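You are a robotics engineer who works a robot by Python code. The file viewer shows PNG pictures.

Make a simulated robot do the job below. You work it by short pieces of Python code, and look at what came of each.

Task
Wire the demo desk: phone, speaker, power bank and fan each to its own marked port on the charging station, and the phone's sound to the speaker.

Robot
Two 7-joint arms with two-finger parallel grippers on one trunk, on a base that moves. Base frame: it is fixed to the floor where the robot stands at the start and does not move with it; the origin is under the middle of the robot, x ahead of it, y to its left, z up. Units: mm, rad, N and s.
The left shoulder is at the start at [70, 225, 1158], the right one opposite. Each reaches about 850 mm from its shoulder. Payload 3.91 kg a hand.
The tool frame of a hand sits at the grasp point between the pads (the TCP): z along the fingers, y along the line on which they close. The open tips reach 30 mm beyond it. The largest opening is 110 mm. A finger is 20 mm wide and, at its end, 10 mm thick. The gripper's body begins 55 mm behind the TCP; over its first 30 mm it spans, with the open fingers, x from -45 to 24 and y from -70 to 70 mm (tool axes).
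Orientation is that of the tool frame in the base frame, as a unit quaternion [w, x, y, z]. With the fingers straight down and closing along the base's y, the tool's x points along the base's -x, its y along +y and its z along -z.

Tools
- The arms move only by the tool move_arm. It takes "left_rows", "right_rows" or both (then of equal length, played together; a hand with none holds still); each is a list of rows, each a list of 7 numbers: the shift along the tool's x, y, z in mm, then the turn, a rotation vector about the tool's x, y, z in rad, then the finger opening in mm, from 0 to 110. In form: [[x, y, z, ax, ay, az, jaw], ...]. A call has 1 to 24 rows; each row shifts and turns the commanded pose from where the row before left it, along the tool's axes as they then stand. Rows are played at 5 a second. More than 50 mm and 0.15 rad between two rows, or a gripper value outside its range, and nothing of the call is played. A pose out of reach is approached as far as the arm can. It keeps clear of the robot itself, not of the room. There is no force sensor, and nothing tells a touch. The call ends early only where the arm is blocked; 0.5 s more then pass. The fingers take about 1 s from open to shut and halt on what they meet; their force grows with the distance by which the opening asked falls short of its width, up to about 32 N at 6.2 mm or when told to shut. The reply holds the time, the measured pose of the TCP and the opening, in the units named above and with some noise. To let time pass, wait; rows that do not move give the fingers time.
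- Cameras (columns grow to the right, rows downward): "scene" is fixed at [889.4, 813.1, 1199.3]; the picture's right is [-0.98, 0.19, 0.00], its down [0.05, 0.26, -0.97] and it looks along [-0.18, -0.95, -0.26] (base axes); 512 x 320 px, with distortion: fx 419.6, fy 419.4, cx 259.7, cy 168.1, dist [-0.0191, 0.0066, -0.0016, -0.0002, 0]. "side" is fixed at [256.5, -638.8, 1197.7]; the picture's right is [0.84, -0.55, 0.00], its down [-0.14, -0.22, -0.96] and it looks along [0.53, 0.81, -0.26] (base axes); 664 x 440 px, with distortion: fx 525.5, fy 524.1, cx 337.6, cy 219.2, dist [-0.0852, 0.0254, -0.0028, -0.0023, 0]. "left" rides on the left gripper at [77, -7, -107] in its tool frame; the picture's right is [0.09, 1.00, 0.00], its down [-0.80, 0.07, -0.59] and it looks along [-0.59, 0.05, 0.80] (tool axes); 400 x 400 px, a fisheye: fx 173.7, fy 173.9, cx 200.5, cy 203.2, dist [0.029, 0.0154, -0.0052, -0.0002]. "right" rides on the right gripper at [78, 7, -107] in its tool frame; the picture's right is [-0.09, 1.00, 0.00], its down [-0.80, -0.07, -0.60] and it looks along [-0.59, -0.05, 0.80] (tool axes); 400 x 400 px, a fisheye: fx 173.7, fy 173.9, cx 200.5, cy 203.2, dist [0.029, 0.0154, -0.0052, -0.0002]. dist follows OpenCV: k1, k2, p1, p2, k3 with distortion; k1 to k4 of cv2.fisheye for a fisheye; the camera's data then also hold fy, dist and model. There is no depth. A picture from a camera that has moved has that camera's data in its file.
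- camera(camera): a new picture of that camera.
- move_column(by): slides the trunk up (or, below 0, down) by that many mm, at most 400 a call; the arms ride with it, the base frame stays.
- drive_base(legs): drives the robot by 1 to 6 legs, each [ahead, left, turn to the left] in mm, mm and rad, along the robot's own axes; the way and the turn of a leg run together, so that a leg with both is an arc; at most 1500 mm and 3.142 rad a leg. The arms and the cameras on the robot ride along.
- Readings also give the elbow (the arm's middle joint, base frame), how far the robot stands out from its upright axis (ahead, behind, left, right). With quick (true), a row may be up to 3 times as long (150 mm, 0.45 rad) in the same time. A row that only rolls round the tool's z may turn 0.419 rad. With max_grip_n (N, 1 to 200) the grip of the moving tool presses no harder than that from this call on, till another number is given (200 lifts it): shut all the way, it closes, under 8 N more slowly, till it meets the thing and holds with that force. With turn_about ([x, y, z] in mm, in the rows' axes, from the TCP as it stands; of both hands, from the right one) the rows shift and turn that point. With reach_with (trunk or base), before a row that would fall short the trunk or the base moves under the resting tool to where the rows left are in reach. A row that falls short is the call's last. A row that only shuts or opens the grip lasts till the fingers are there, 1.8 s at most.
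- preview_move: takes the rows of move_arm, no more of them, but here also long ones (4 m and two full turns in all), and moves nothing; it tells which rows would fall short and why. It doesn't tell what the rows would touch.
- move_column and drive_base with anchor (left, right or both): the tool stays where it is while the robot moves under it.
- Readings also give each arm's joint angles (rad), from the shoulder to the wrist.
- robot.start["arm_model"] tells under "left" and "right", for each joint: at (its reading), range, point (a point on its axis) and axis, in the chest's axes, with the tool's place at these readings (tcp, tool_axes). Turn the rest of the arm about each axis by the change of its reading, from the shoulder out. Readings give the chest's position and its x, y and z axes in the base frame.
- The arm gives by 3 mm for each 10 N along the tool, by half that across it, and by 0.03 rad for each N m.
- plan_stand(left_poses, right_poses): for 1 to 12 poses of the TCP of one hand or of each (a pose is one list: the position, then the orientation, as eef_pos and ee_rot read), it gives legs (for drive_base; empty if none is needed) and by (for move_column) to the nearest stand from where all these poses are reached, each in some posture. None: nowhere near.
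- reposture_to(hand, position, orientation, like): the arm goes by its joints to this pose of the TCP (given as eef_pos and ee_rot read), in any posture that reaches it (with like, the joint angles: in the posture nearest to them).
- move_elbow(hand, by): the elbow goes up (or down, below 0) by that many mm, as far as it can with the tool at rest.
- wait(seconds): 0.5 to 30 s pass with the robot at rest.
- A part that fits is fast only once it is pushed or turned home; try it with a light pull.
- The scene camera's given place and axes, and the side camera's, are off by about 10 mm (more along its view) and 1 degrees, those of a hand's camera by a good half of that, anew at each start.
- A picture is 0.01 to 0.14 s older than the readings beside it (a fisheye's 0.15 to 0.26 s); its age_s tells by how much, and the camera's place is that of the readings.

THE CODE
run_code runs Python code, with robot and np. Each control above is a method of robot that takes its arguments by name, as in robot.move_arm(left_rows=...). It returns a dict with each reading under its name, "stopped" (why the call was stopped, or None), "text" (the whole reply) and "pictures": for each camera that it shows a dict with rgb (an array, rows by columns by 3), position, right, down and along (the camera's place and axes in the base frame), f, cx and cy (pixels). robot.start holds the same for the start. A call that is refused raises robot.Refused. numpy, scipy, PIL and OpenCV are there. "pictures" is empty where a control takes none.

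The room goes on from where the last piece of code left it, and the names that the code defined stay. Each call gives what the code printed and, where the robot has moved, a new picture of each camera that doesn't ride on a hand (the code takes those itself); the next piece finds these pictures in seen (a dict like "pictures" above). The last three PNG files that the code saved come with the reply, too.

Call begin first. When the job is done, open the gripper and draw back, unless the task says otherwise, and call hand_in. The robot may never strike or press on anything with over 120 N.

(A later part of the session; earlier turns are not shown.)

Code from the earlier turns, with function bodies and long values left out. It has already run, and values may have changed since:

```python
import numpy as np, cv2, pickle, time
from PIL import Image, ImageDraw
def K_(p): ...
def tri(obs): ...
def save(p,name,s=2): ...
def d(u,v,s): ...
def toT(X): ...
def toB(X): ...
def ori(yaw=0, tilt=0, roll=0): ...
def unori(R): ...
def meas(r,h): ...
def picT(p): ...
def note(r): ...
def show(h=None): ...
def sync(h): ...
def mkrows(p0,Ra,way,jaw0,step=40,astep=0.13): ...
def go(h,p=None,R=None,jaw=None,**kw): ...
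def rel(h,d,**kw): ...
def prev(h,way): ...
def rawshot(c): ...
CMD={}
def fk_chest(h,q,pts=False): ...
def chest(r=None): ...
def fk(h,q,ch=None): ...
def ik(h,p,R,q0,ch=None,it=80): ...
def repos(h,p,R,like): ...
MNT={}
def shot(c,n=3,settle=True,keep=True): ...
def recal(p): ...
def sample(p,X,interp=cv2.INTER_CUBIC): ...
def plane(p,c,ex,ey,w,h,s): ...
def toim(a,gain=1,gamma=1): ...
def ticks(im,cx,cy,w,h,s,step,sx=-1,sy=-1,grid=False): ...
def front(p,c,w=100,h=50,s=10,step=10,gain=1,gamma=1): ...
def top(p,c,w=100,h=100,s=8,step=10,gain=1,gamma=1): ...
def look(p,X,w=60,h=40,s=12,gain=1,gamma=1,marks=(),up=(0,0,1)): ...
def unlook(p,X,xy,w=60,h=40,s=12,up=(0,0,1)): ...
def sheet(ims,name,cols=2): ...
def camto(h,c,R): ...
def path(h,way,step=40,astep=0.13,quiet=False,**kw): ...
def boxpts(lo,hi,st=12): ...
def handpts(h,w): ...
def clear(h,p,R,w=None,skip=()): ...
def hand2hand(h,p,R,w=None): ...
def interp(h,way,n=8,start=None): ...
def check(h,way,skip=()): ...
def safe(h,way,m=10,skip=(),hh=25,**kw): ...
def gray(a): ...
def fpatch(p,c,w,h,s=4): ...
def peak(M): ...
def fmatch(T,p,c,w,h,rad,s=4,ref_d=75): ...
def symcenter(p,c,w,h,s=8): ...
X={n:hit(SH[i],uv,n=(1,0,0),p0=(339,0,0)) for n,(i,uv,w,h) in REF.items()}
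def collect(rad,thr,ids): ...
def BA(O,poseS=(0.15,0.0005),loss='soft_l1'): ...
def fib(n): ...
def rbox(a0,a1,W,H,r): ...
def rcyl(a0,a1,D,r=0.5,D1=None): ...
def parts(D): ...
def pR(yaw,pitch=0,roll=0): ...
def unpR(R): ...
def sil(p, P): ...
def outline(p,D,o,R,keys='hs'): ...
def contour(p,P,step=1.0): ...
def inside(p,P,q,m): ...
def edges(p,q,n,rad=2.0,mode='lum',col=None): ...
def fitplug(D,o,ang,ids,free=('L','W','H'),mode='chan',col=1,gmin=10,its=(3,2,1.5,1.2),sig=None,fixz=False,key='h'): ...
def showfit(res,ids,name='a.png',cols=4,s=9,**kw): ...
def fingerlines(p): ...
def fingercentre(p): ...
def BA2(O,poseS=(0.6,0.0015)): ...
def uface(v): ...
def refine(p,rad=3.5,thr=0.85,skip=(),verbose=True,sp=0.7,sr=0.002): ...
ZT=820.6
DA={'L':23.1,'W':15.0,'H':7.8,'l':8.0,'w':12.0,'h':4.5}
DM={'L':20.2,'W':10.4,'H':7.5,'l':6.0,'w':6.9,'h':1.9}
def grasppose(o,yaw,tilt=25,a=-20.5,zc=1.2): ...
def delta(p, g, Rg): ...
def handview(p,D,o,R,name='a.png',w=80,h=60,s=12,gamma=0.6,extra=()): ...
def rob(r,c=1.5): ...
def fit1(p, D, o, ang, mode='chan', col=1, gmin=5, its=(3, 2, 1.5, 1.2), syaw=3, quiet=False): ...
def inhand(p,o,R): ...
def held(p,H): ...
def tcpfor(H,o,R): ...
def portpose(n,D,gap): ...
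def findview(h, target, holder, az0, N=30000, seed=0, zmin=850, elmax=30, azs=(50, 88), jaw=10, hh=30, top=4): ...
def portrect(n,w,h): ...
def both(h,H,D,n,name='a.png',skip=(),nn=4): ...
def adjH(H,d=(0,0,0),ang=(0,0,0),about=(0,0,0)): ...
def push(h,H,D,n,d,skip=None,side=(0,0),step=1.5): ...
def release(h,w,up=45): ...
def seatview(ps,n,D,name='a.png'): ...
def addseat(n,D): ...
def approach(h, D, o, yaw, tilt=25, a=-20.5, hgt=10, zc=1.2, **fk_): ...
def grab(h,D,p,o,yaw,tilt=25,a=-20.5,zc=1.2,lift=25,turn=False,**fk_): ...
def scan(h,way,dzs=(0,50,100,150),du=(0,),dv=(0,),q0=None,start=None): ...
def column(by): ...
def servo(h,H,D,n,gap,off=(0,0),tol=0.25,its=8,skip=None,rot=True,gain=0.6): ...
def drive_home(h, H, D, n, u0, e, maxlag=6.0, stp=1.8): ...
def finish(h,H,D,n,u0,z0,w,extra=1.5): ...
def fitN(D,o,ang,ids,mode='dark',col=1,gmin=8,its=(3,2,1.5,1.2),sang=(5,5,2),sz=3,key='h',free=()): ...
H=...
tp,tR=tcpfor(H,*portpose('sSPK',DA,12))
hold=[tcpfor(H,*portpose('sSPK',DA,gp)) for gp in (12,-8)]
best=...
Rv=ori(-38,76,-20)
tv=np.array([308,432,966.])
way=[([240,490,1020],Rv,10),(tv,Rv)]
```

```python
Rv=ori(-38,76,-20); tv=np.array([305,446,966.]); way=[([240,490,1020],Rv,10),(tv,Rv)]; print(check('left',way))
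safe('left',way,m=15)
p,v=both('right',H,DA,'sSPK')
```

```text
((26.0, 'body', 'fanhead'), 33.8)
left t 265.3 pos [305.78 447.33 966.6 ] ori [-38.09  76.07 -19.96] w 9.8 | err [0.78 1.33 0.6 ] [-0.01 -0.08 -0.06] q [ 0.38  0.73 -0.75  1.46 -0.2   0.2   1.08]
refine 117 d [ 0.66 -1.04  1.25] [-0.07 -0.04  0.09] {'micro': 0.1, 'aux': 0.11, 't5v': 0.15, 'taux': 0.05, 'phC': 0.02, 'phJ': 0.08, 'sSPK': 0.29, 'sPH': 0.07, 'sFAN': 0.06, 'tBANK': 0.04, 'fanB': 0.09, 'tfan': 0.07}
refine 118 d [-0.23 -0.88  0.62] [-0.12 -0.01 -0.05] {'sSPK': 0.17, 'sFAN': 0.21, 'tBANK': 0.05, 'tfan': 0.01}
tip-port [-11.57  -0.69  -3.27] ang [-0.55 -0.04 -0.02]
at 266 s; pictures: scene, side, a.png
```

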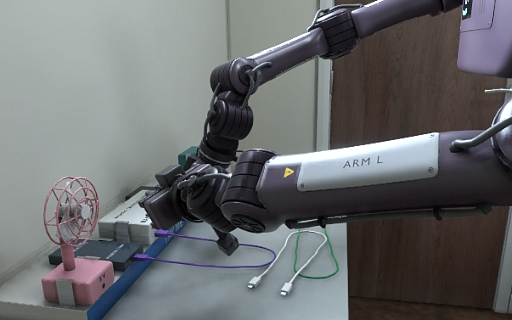

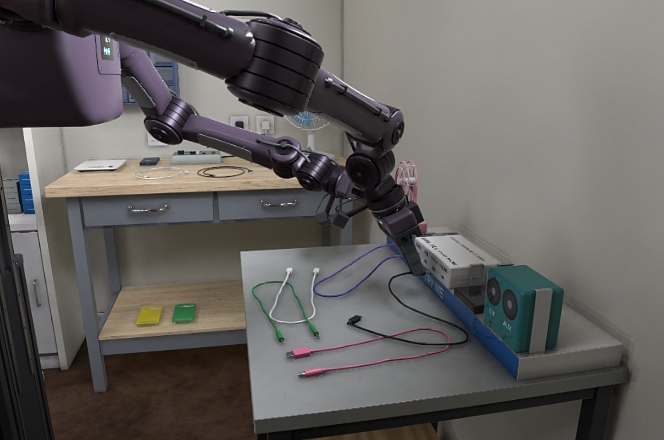

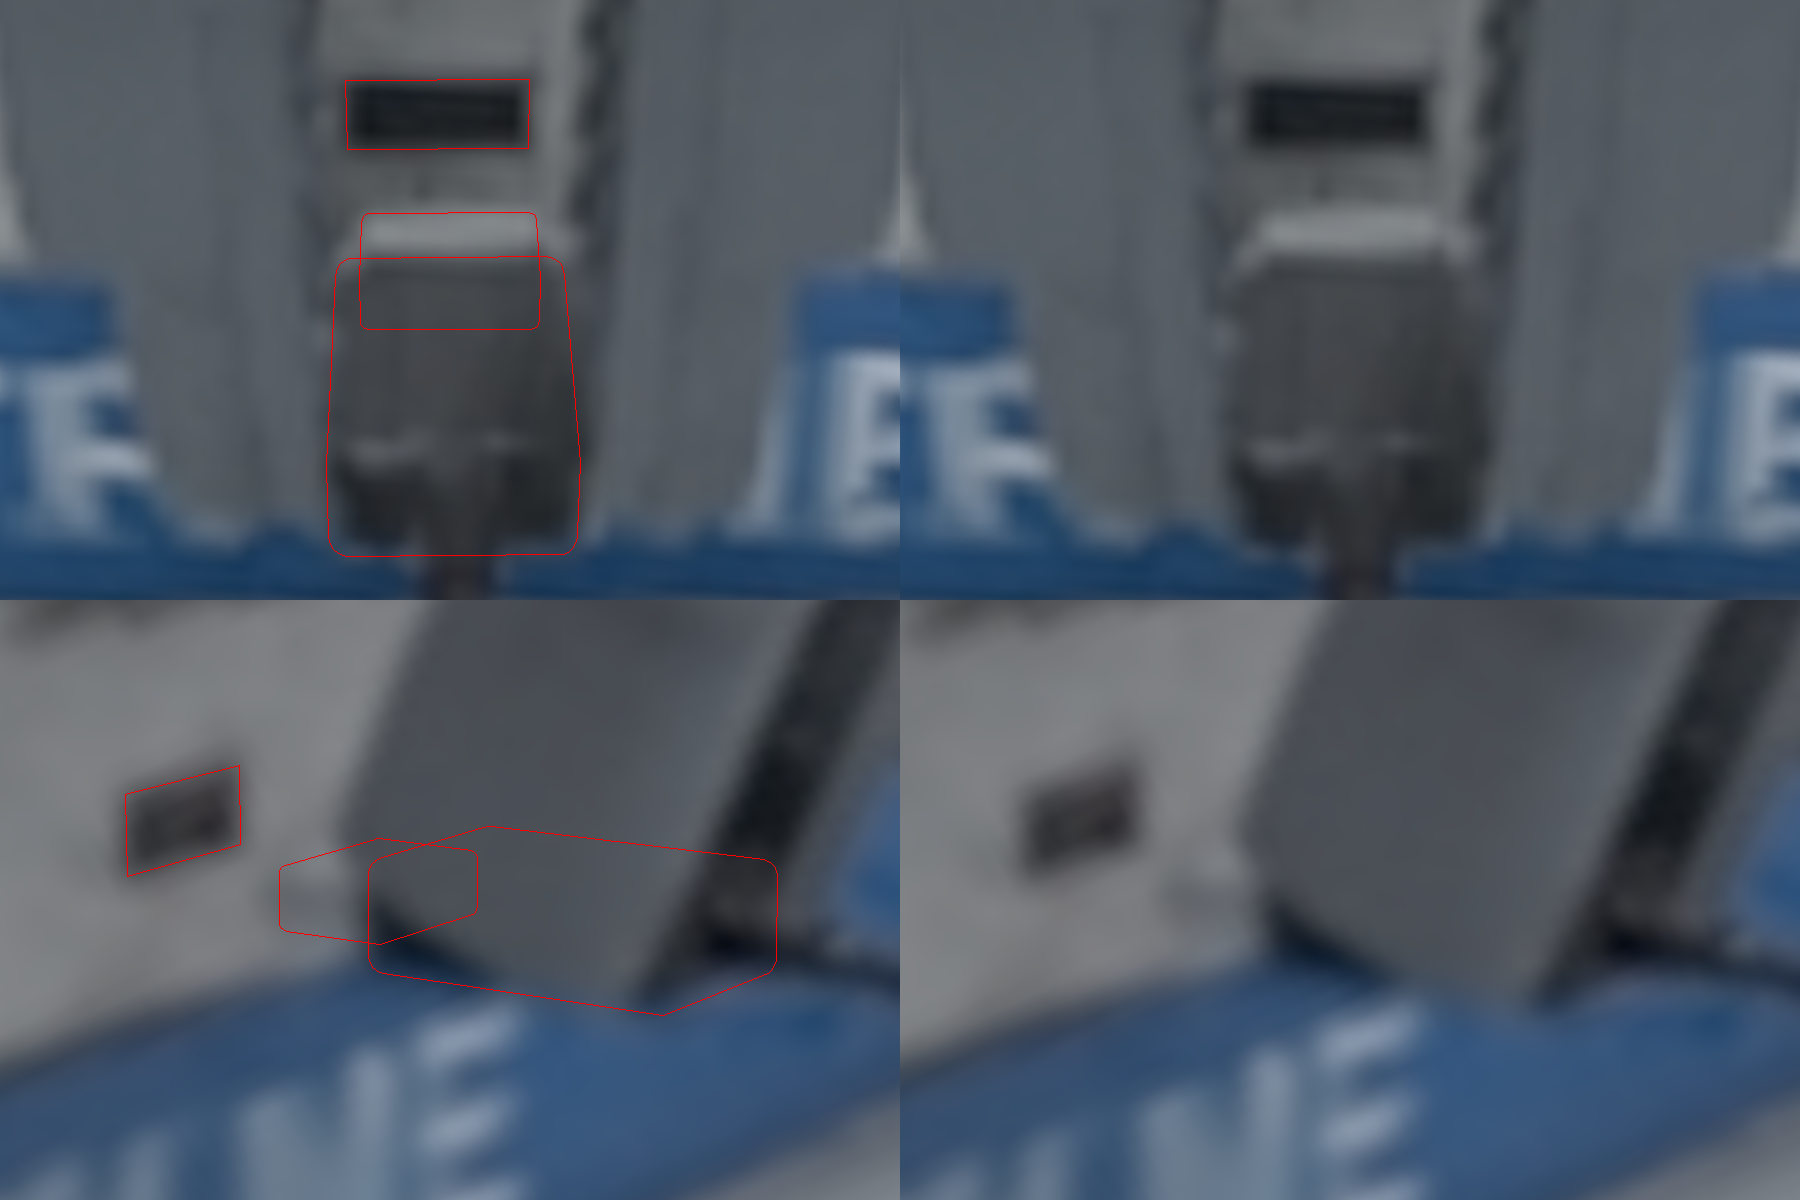

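```python
H=adjH(H,(0.3,0,0.1))
e=servo('right',H,DA,'sSPK',1.8,off=(0,0))
u0=CMD['right'][0][0]-e[0]; z0=CMD['right'][0][2]-e[2]
if np.abs(e[1:]).max()<0.35:
    e=push('right',H,DA,'sSPK',2.5); e=push('right',H,DA,'sSPK',2.0,side=(0,-0.3))
p,v=both('right',H,DA,'sSPK',skip=('sSPK',)); print(u0,z0)
```

```text
tip-port [-11.23  -0.57  -3.28] ang [-0.55 -0.04 -0.02] lm 11 cmd [299.98 311.39 897.06]
 tip-port [-1.82  0.31  0.17] ang [-0.53  0.04  0.01] lm 9 cmd [308.92 311.69 899.85]
 tip-port [-1.47  0.13  0.1 ] ang [-0.55  0.04 -0.  ] lm 8 cmd [308.93 311.5  899.75]
 push 2.5 tip-port [-0.41 -0.41  0.22] ang [-0.46 -0.3   0.02] lm 8 cmd [311.43 311.48 899.75] read-cmd [ 0.31  0.74 -1.45] w 14.3
 push 2.0 tip-port [ 0.73 -0.39  0.19] ang [-0.53 -0.17  0.  ] lm 10 cmd [313.43 311.47 899.45] read-cmd [-2.34 -0.59 -1.05] w 14.3
refine 124 d [ 0.14 -0.11  0.04] [ 0.01  0.   -0.02] {'micro': 0.09, 'aux': 0.21, 't5v': 0.25, 'phC': 0.11, 'phJ': 0.13, 'sPH': 0.08, 'sFAN': 0.13, 'tBANK': 0.03, 'fanB': 0.03, 'tfan': 0.05}
refine 125 d [ 1.24 -1.25  0.19] [-0.05 -0.06 -0.01] {'sFAN': 0.14, 'tBANK': 0.11, 'tfan': 0.04}
tip-port [ 0.75 -0.39  0.19] ang [-0.53 -0.17  0.  ]
310.3998359586785 899.6456303657415
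at 272 s; pictures: scene, side, a.png
```

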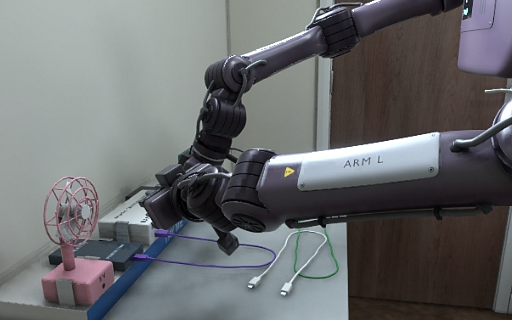

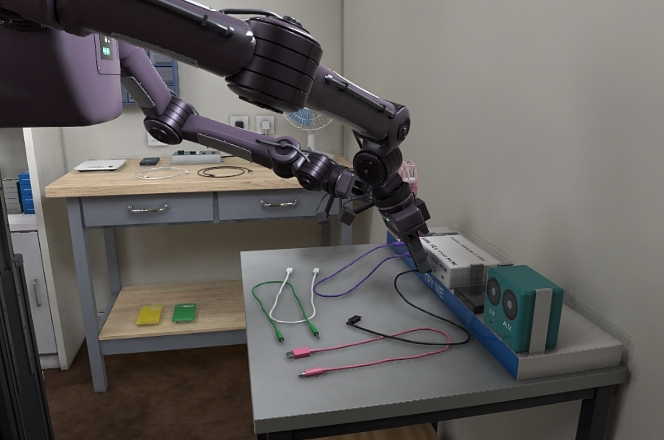

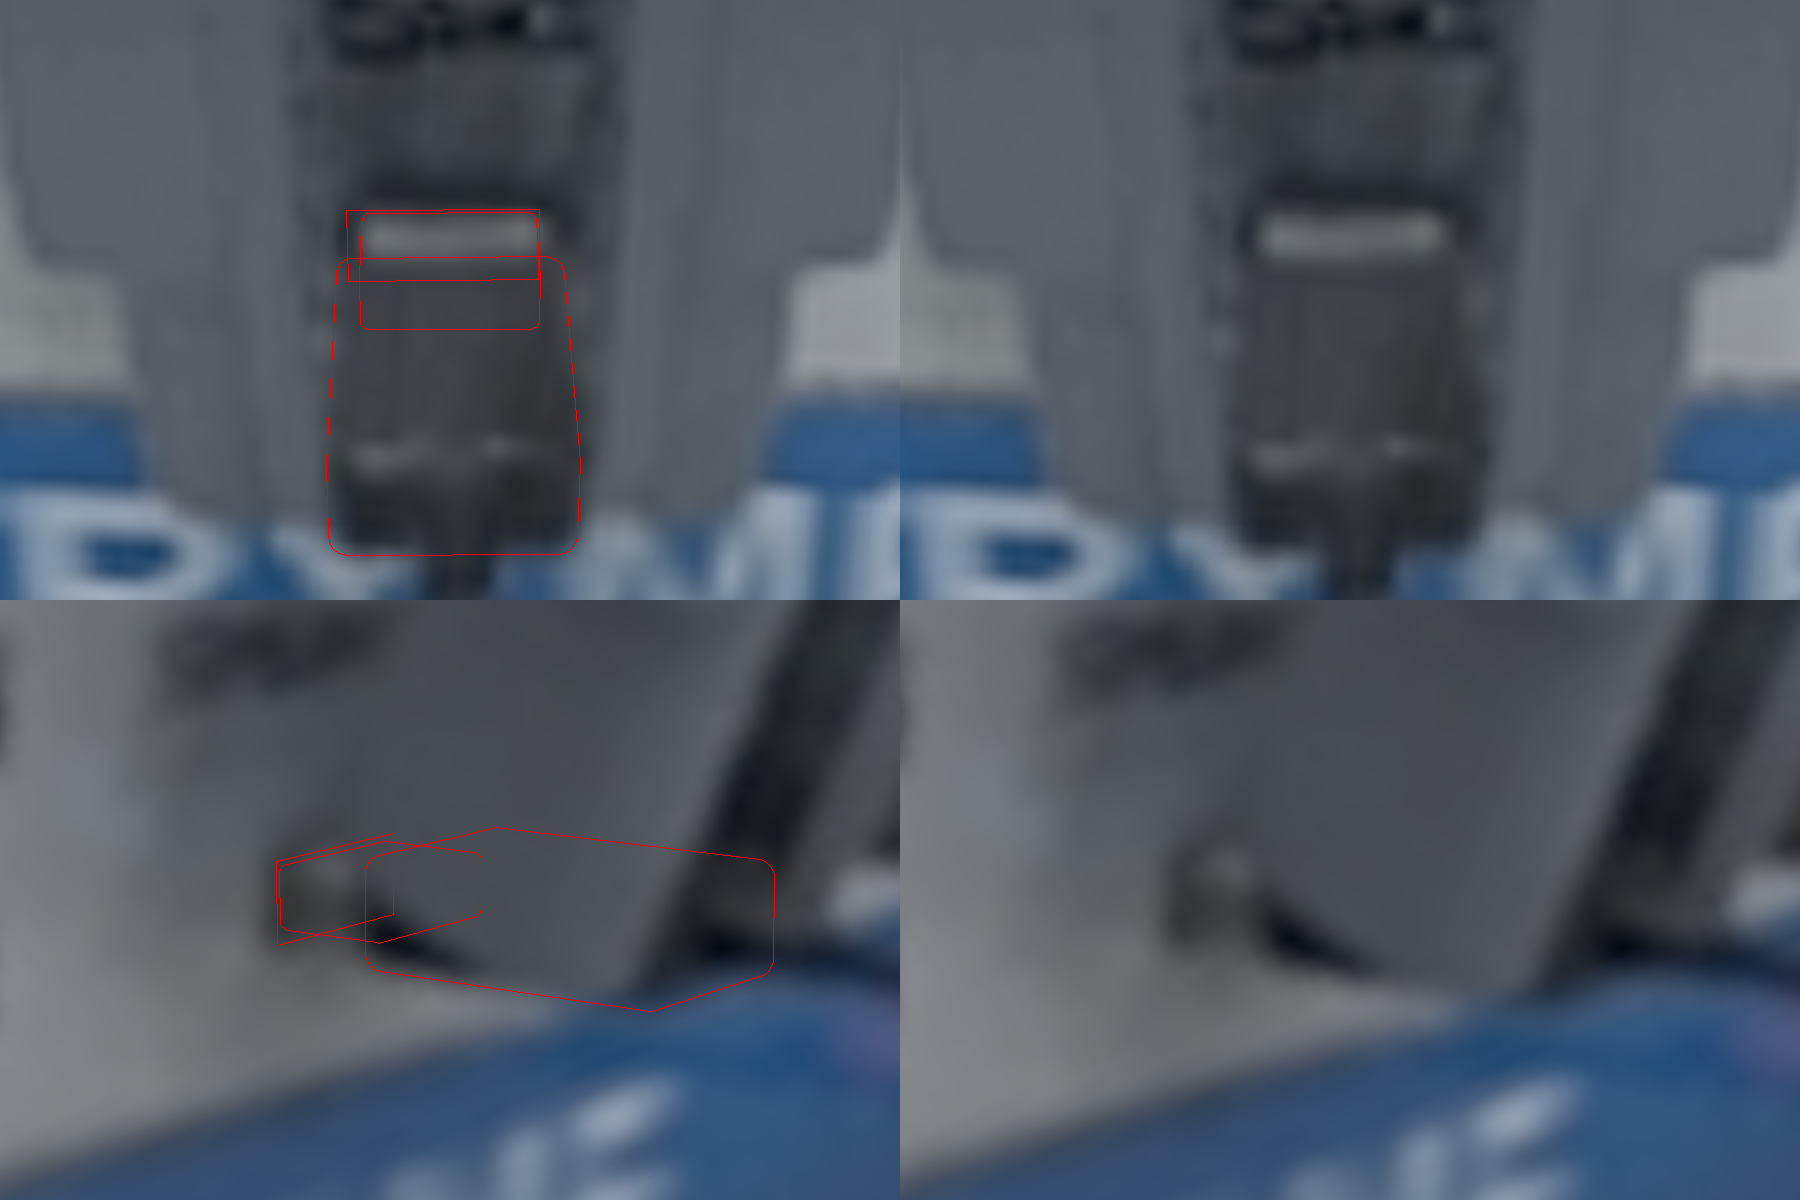

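```python
e=push('right',H,DA,'sSPK',1.2,side=(0.5,-0.2))
e=push('right',H,DA,'sSPK',1.5,side=(0,-0.3))
if e[0]>1.6: e,lag=drive_home('right',H,DA,'sSPK',u0,e,maxlag=6.5)
p,v=both('right',H,DA,'sSPK',skip=('sSPK',))
```

```text
push 1.2 tip-port [ 1.1  -0.3   0.14] ang [-0.53 -0.36 -0.  ] lm 10 cmd [314.63 311.97 899.25] read-cmd [-3.17 -0.93 -0.75] w 14.3
 push 1.5 tip-port [ 1.76 -0.02  0.12] ang [-0.47 -0.28  0.06] lm 9 cmd [316.13 311.96 898.95] read-cmd [-3.39 -0.62 -1.25] w 14.3
 push 1.8 tip-port [2.76 0.04 0.19] ang [-0.44 -0.57 -0.02] lm 9 cmd [317.93 311.95 898.5 ] read-cmd [-3.02 -0.92 -0.3 ] w 14.3
   lag 4.77
 push 1.8 tip-port [3.62 0.14 0.07] ang [-0.34 -0.61 -0.03] lm 9 cmd [319.73 311.94 898.05] read-cmd [-4.49 -0.13 -0.25] w 14.3
   lag 5.71
 push 1.8 tip-port [7.31 0.3  0.07] ang [-0.42 -0.3  -0.01] lm 7 cmd [321.53 311.93 897.6 ] read-cmd [-3.   -1.05 -0.5 ] w 14.3
   lag 3.82
 push 1.8 tip-port [7.63 0.26 0.1 ] ang [-0.39 -0.34  0.01] lm 9 cmd [323.33 311.92 897.15] read-cmd [-4.35 -1.08  0.05] w 14.3
   lag 5.3
refine 132 d [ 0.22 -0.14  0.13] [0.01 0.   0.  ] {'micro': 0.1, 'aux': 0.04, 't5v': 0.25, 'phC': 0.03, 'phJ': 0.29, 'sPH': 0.07, 'sFAN': 0.13, 'tBANK': 0.04, 'fanB': 0.04}
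refine 133 d [ 1.54 -1.16  0.66] [-0.01 -0.08 -0.02] {'sFAN': 0.11, 'tBANK': 0.07, 'tfan': 0.05}
tip-port [7.64 0.26 0.09] ang [-0.39 -0.35  0.01]
at 278 s; pictures: scene, side, a.png
```

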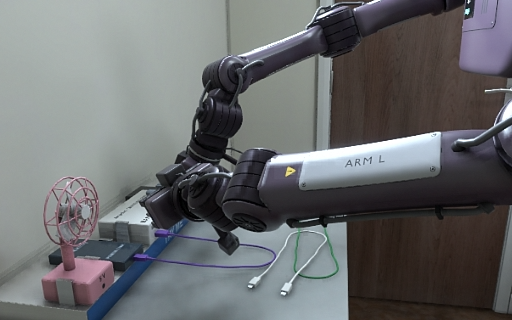

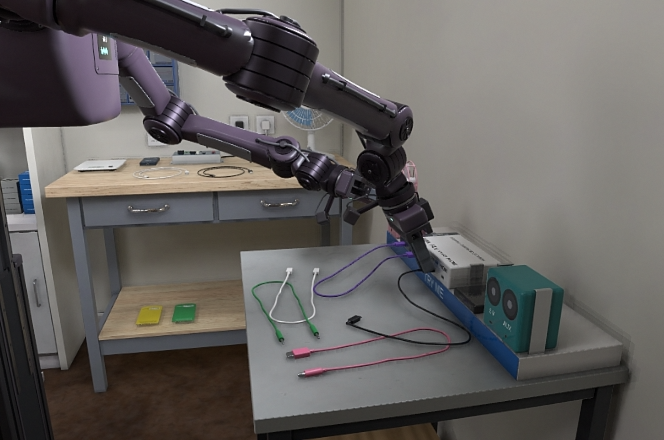

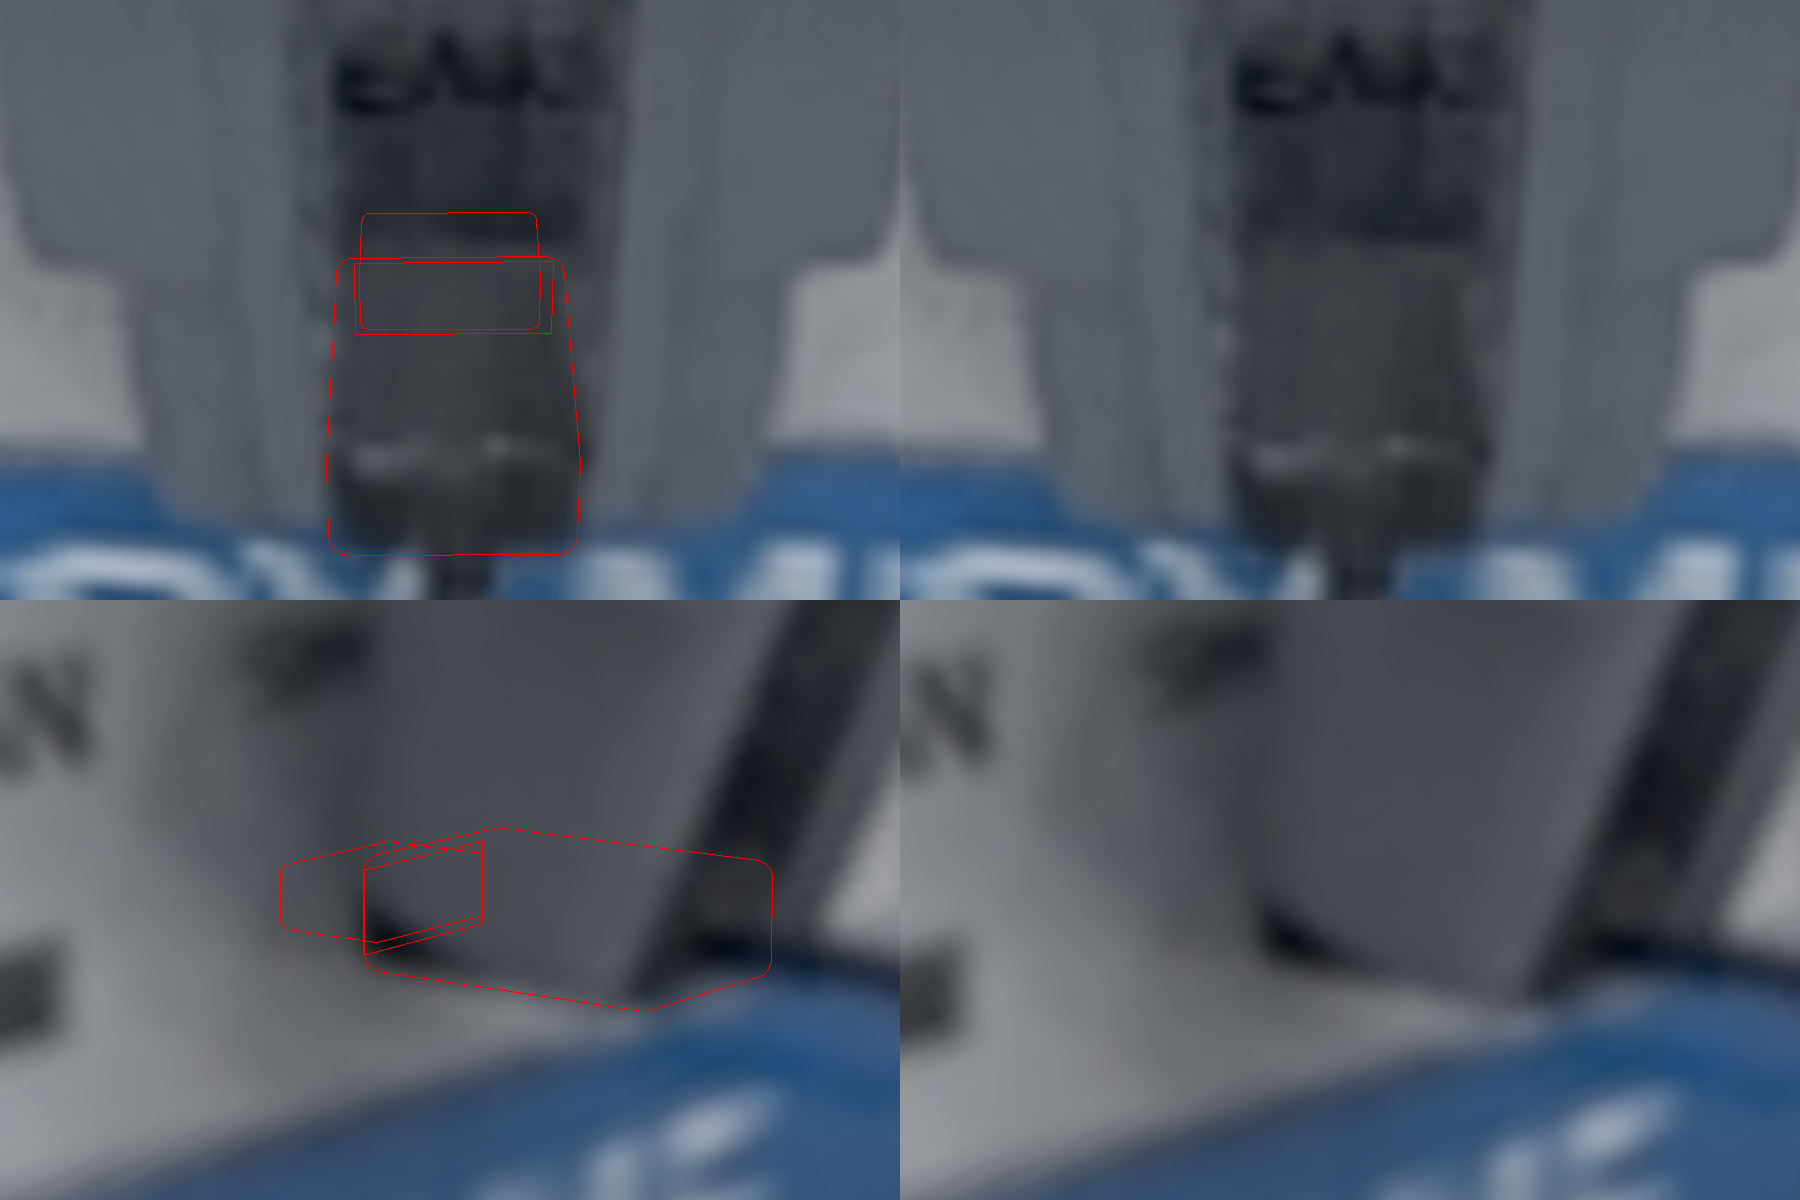

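```python
p,v=finish('right',H,DA,'sSPK',u0+0.5,z0,27,extra=1.2)
safe('left',[([230,500,1020],None),([170,580,1040],ori(0,30))],quiet=True)
safe('right',[([250,220,950],ori(0,20),90)],quiet=True)
p=refine(shot('right')); top(p,[235,210,824],w=300,h=220,s=5,step=20).save('b.png')
```

```text
push 1.2 tip-port [7.66 0.25 0.07] ang [-0.37 -0.53 -0.03] lm 8 cmd [324.53 311.91 897.15] read-cmd [-5.46 -1.03  0.05] w 14.3
 push -5.974104564749382 tip-port [7.65 0.25 0.12] ang [-0.46  0.01  0.08] lm 8 cmd [318.56 311.94 899.65] read-cmd [ 0.2  -1.09 -2.65] w 14.3
 push -1.8 tip-port [7.65 0.28 0.1 ] ang [-0.44  0.16  0.16] lm 7 cmd [316.76 311.95 899.95] read-cmd [ 1.91 -1.14 -3.05] w 14.3
after pull -0.01
refine 137 d [ 0.89  0.29 -0.03] [ 0.03 -0.03  0.03] {'micro': 0.2, 't5v': 0.19, 'sPH': 0.02, 'sFAN': 0.02, 'tBANK': 0.04}
refine 138 d [-0.56 -1.5   0.48] [-0.08  0.   -0.15] {'tSPK': 0.27, 'tPH': 0.04, 'sFAN': 0.07, 'tBANK': 0.08, 'tFAN': 0.12, 'tfan': 0.03}
refine 139 d [ 0.61 -0.45  0.  ] [-0.02 -0.03 -0.08] {'micro': 0.04, 'aux': 0.09, 't5v': 0.16, 'taux': 0.13, 'sPH': 0.01, 'sFAN': 0.06}
at 291 s; pictures: scene, side, a.png, b.png
```

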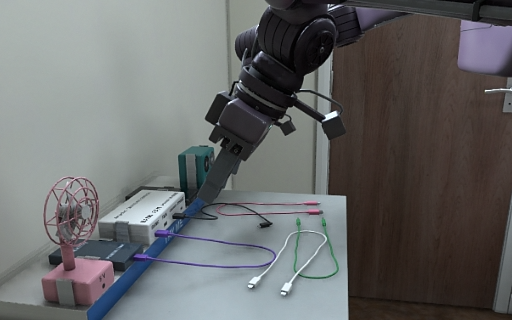

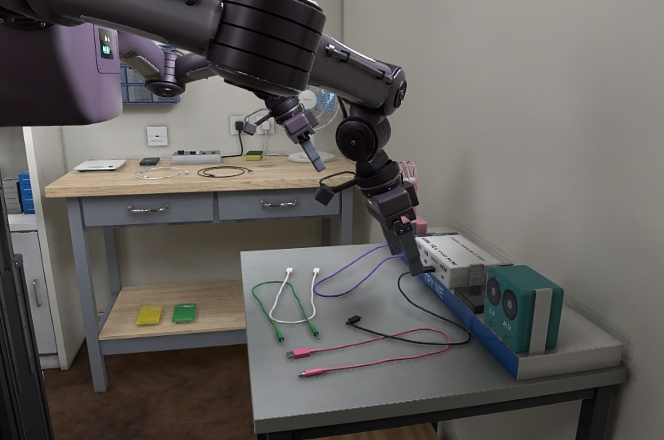

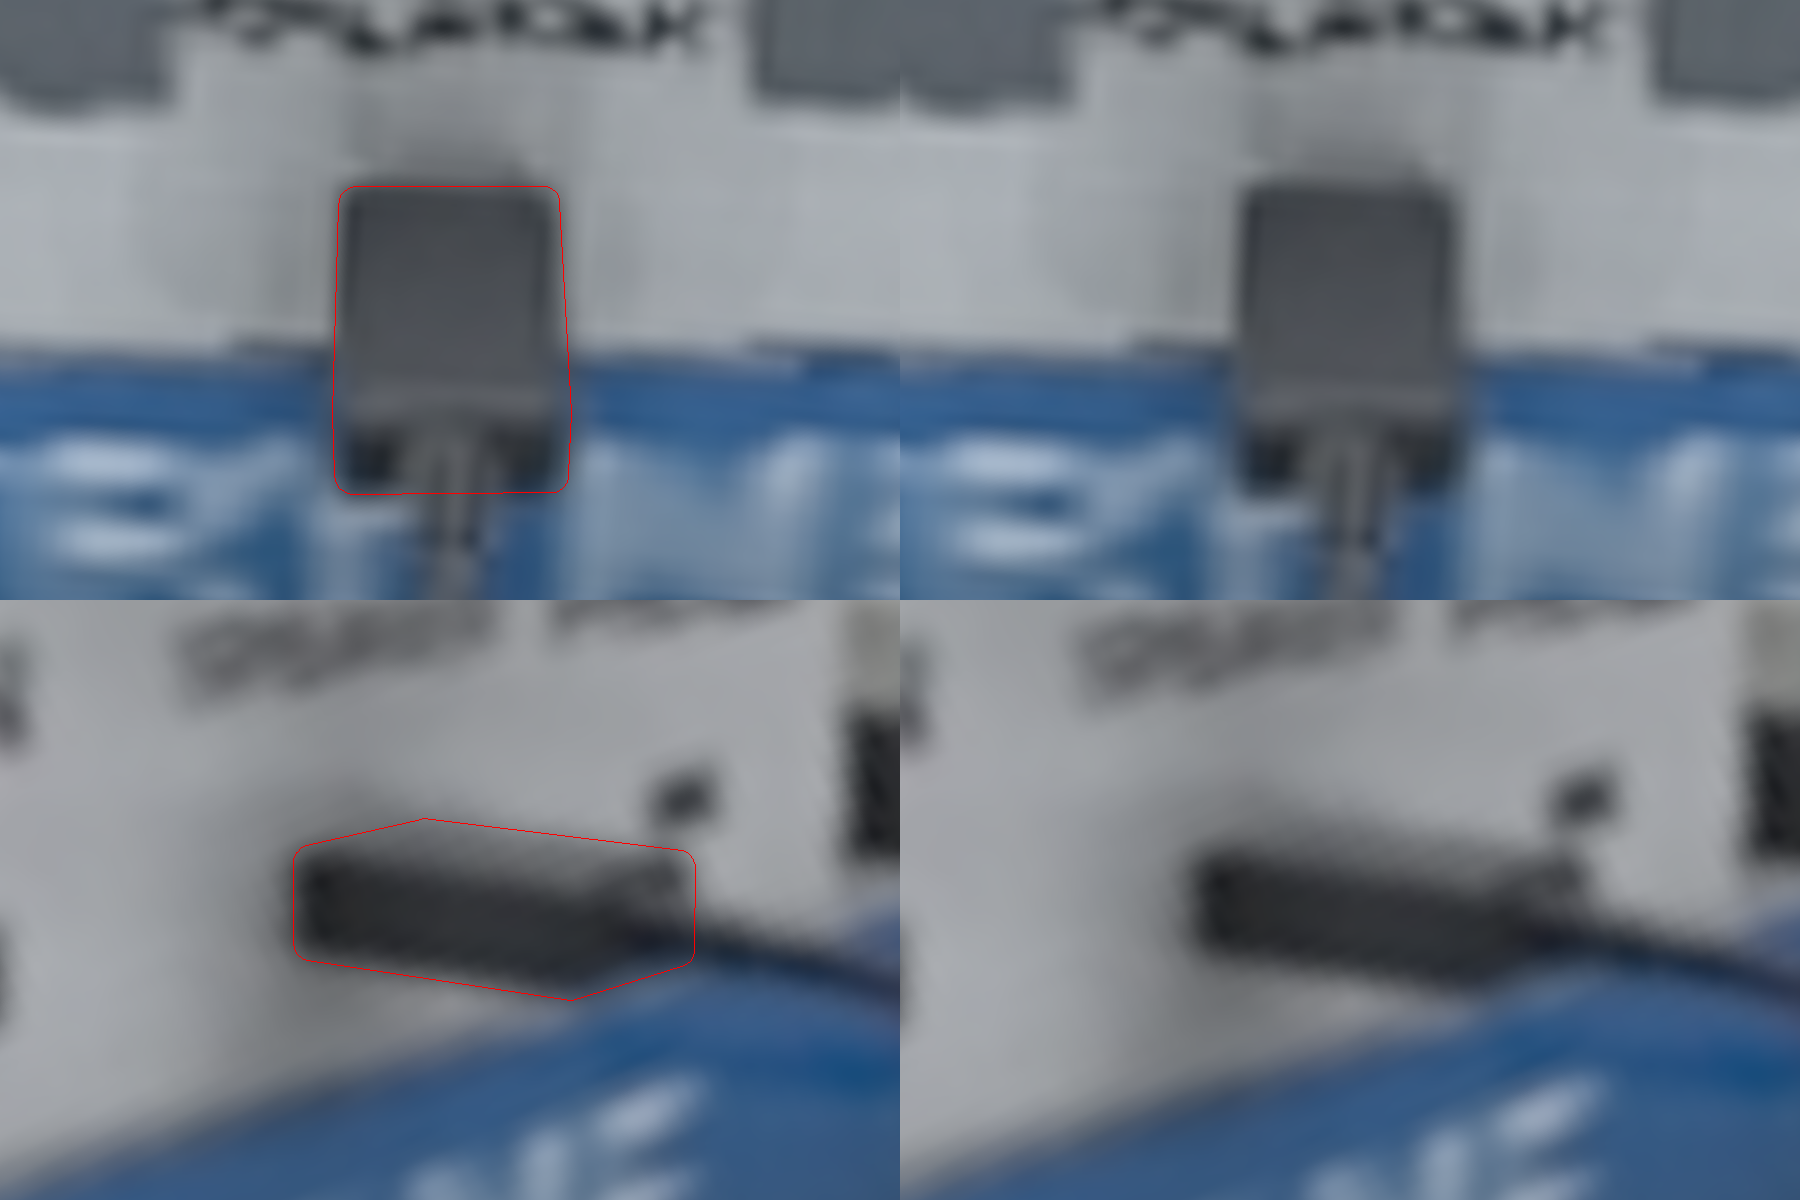

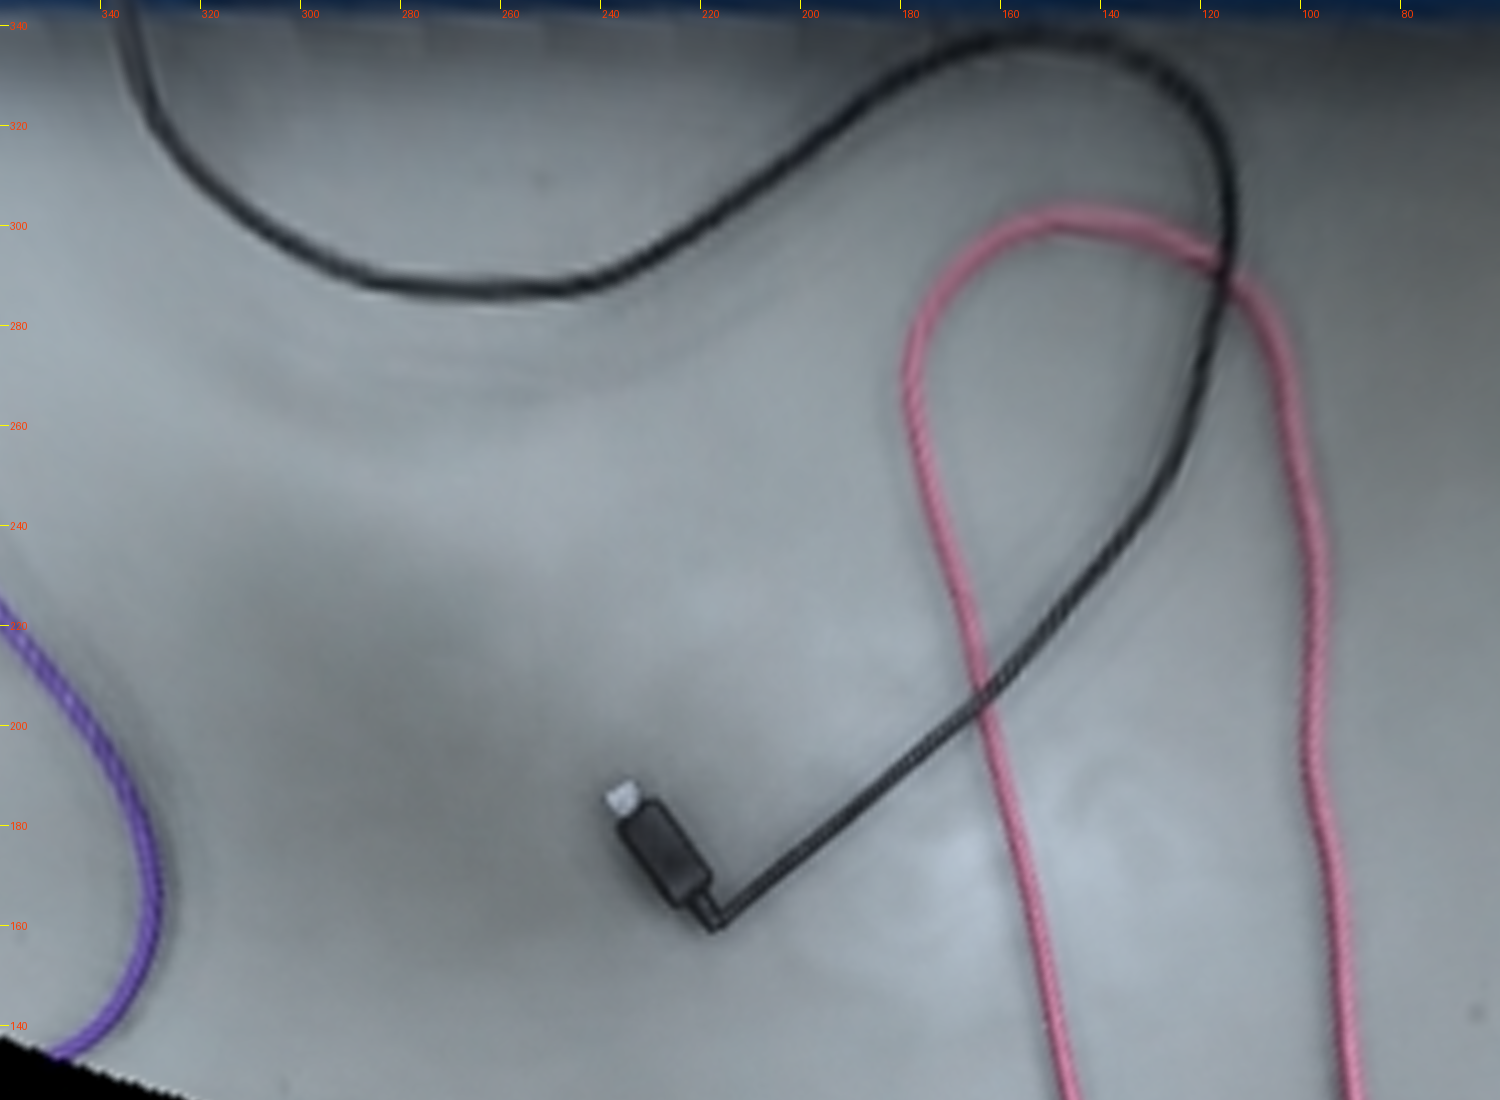

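```python
o,R=fit1(p,DM,np.array([183,233,ZT+3.75]),(35,0,0),mode='dark')
g,Rg=grasppose(o,unpR(R)[0],a=-20)
safe('right',[(g+[0,0,40],Rg,22)])
p,o,yaw=approach('right',DM,o,unpR(R)[0],a=-20,mode='dark')
kM=fitN(DM,o,(yaw,0,0),[139,p['id']-1,p['id']],sang=(3,3,3))
```

```text
fit1 [182.39 232.95  36.03   0.11] n 71 med 0.07
right t 292.8 pos [163.52 219.66 891.3 ] ori [36.11 25.26 -0.1 ] w 22.0 | err [ 0.23  0.6  -1.92] [ 0.07 -0.27  0.09] q [ 1.18  0.73 -1.76  1.78 -0.7  -0.5   1.74]
refine 140 d [-0.86 -0.81  0.38] [-0.04 -0.03 -0.14] {'micro': 0.11, 'aux': 0.14, 't5v': 0.1, 'taux': 0.12, 'phJ': 0.07}
fit1 [181.61 232.51  36.25   0.03] n 64 med 0.1
refine 141 d [-0.43 -0.76 -0.53] [-0.02  0.04 -0.1 ] {'micro': 0.02, 'aux': 0.17, 't5v': 0.14, 'taux': 0.02}
fit1 [182.01 233.11  35.85   0.07] n 67 med 0.14
tcp [161.95 218.14 862.61] [35.95 25.03  0.13] want [162.97 219.14 853.22]
o [182.23 233.02 823.85] ang [36.03 -1.45  0.59] bias 0.08 {} med 0.09
at 295 s; pictures: scene, side, a.png
```

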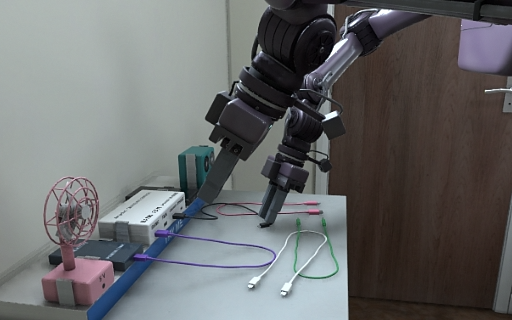

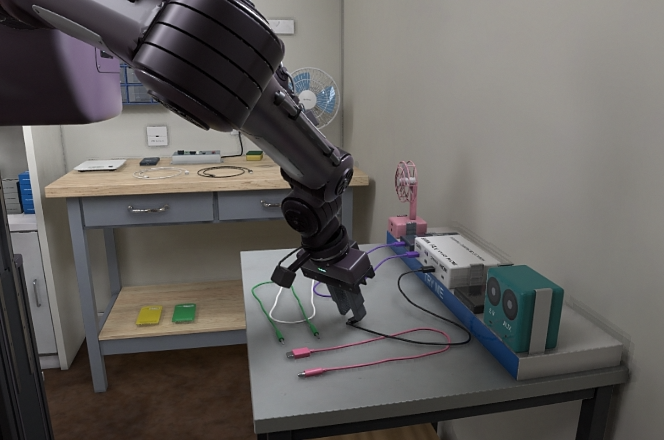

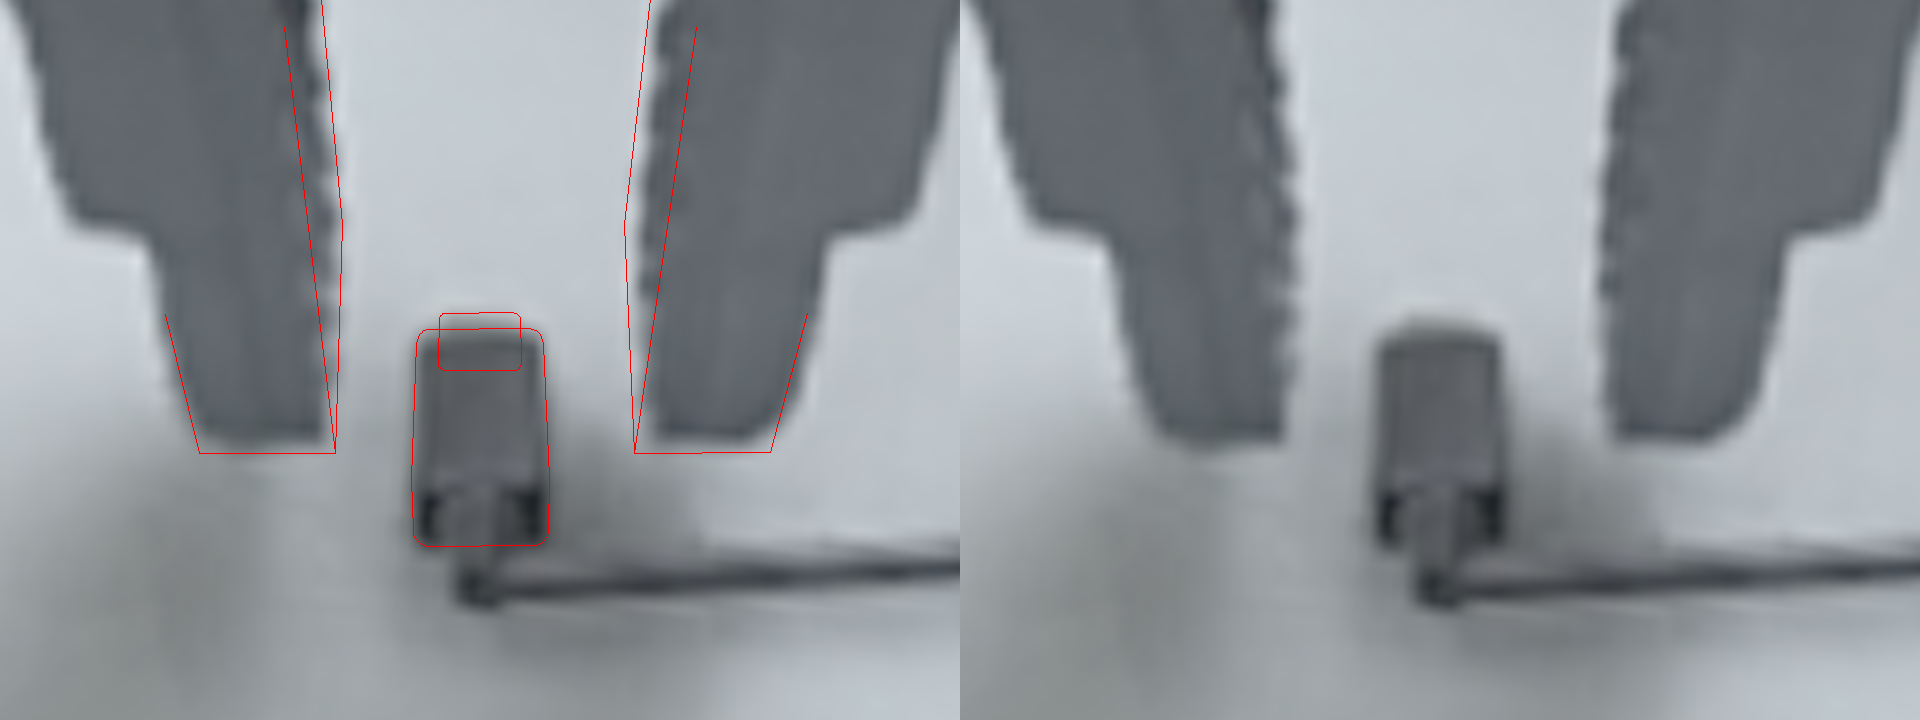

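```python
H=grab('right',DM,p,o,36,a=-20,zc=1.2,lift=30,mode='dark')
rel('right',[-10,-10,40],step=12)
p=shot('right'); toim(p['rgb'],gamma=0.8).rotate(180).resize((1000,1000),Image.LANCZOS).save('b.png')
```

```text
refine 142 d [-0.34 -0.2  -0.07] [-0.03 -0.   -0.05] {'micro': 0.12, 'aux': 0.13, 't5v': 0.11, 'taux': 0.05}
fit1 [182.22 232.68  35.28  -0.05] n 68 med 0.11
tcp [163.25 219.11 853.71] [35.97 25.13  0.14] inhand [-8.65 -0.24 36.49]
w 9.5
w 9.5
right t 300.8 pos [152.89 209.65 922.7 ] ori [36.5  25.05  0.08] w 9.5 | err [-0.07 -0.34 -3.54] [0.09 0.   0.25] q [ 1.22  0.81 -1.72  1.89 -0.79 -0.5   1.79]
at 301 s; pictures: scene, side, a.png, b.png
```

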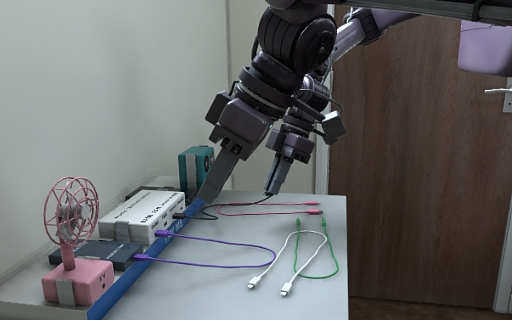

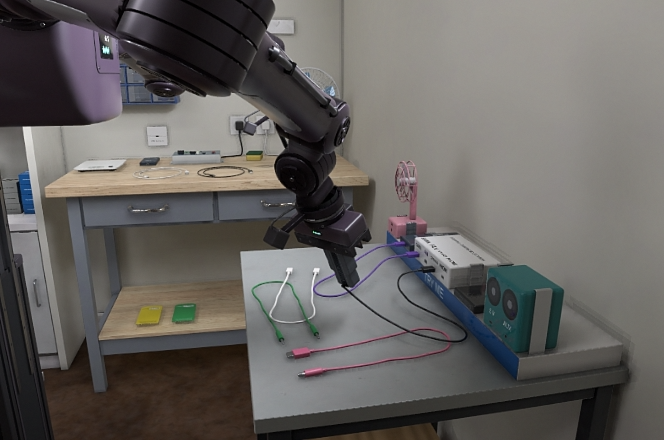

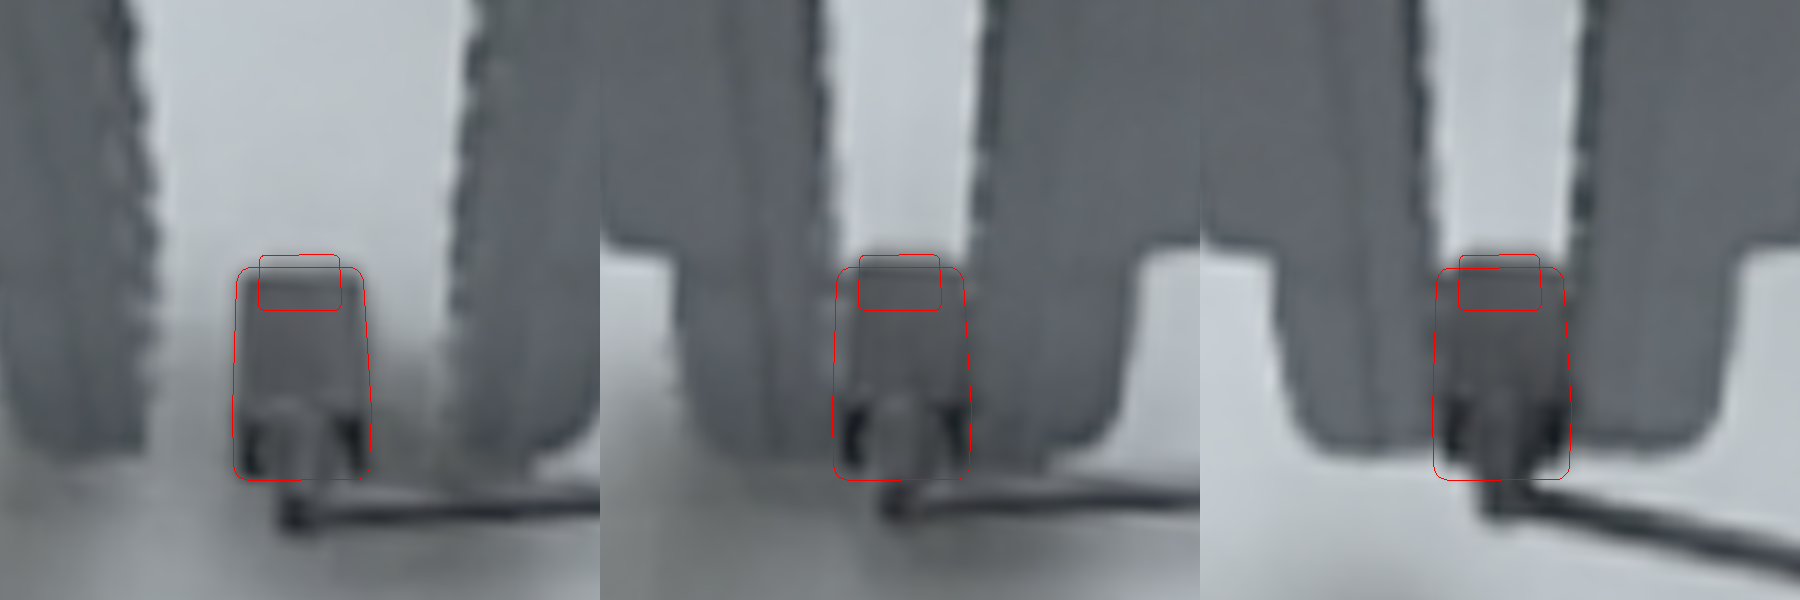

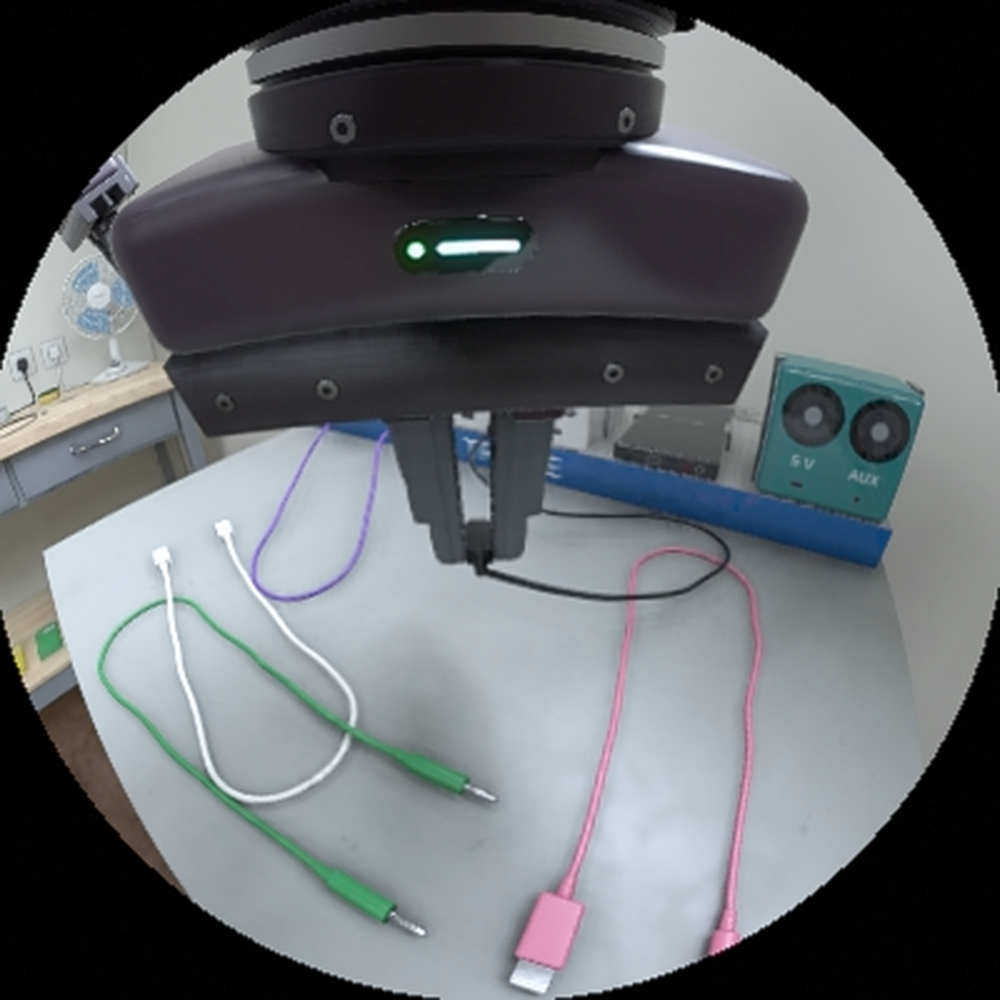

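```python
safe('right',[([150,180,990],ori(25,25)),([120,50,990],ori(0,25))],step=15,astep=0.09)
p=shot('right'); toim(p['rgb'],gamma=0.8).rotate(180).resize((1000,1000),Image.LANCZOS).save('b.png')
```

```text
right t 304.5 pos [118.86  49.64 987.1 ] ori [ 0.11 24.98 -0.23] w 9.5 | err [-1.14 -0.36 -2.9 ] [-0.23  0.02  0.11] q [ 1.28  1.26 -1.63  2.19 -1.03 -0.59  2.34]
at 305 s; pictures: scene, side, b.png
```

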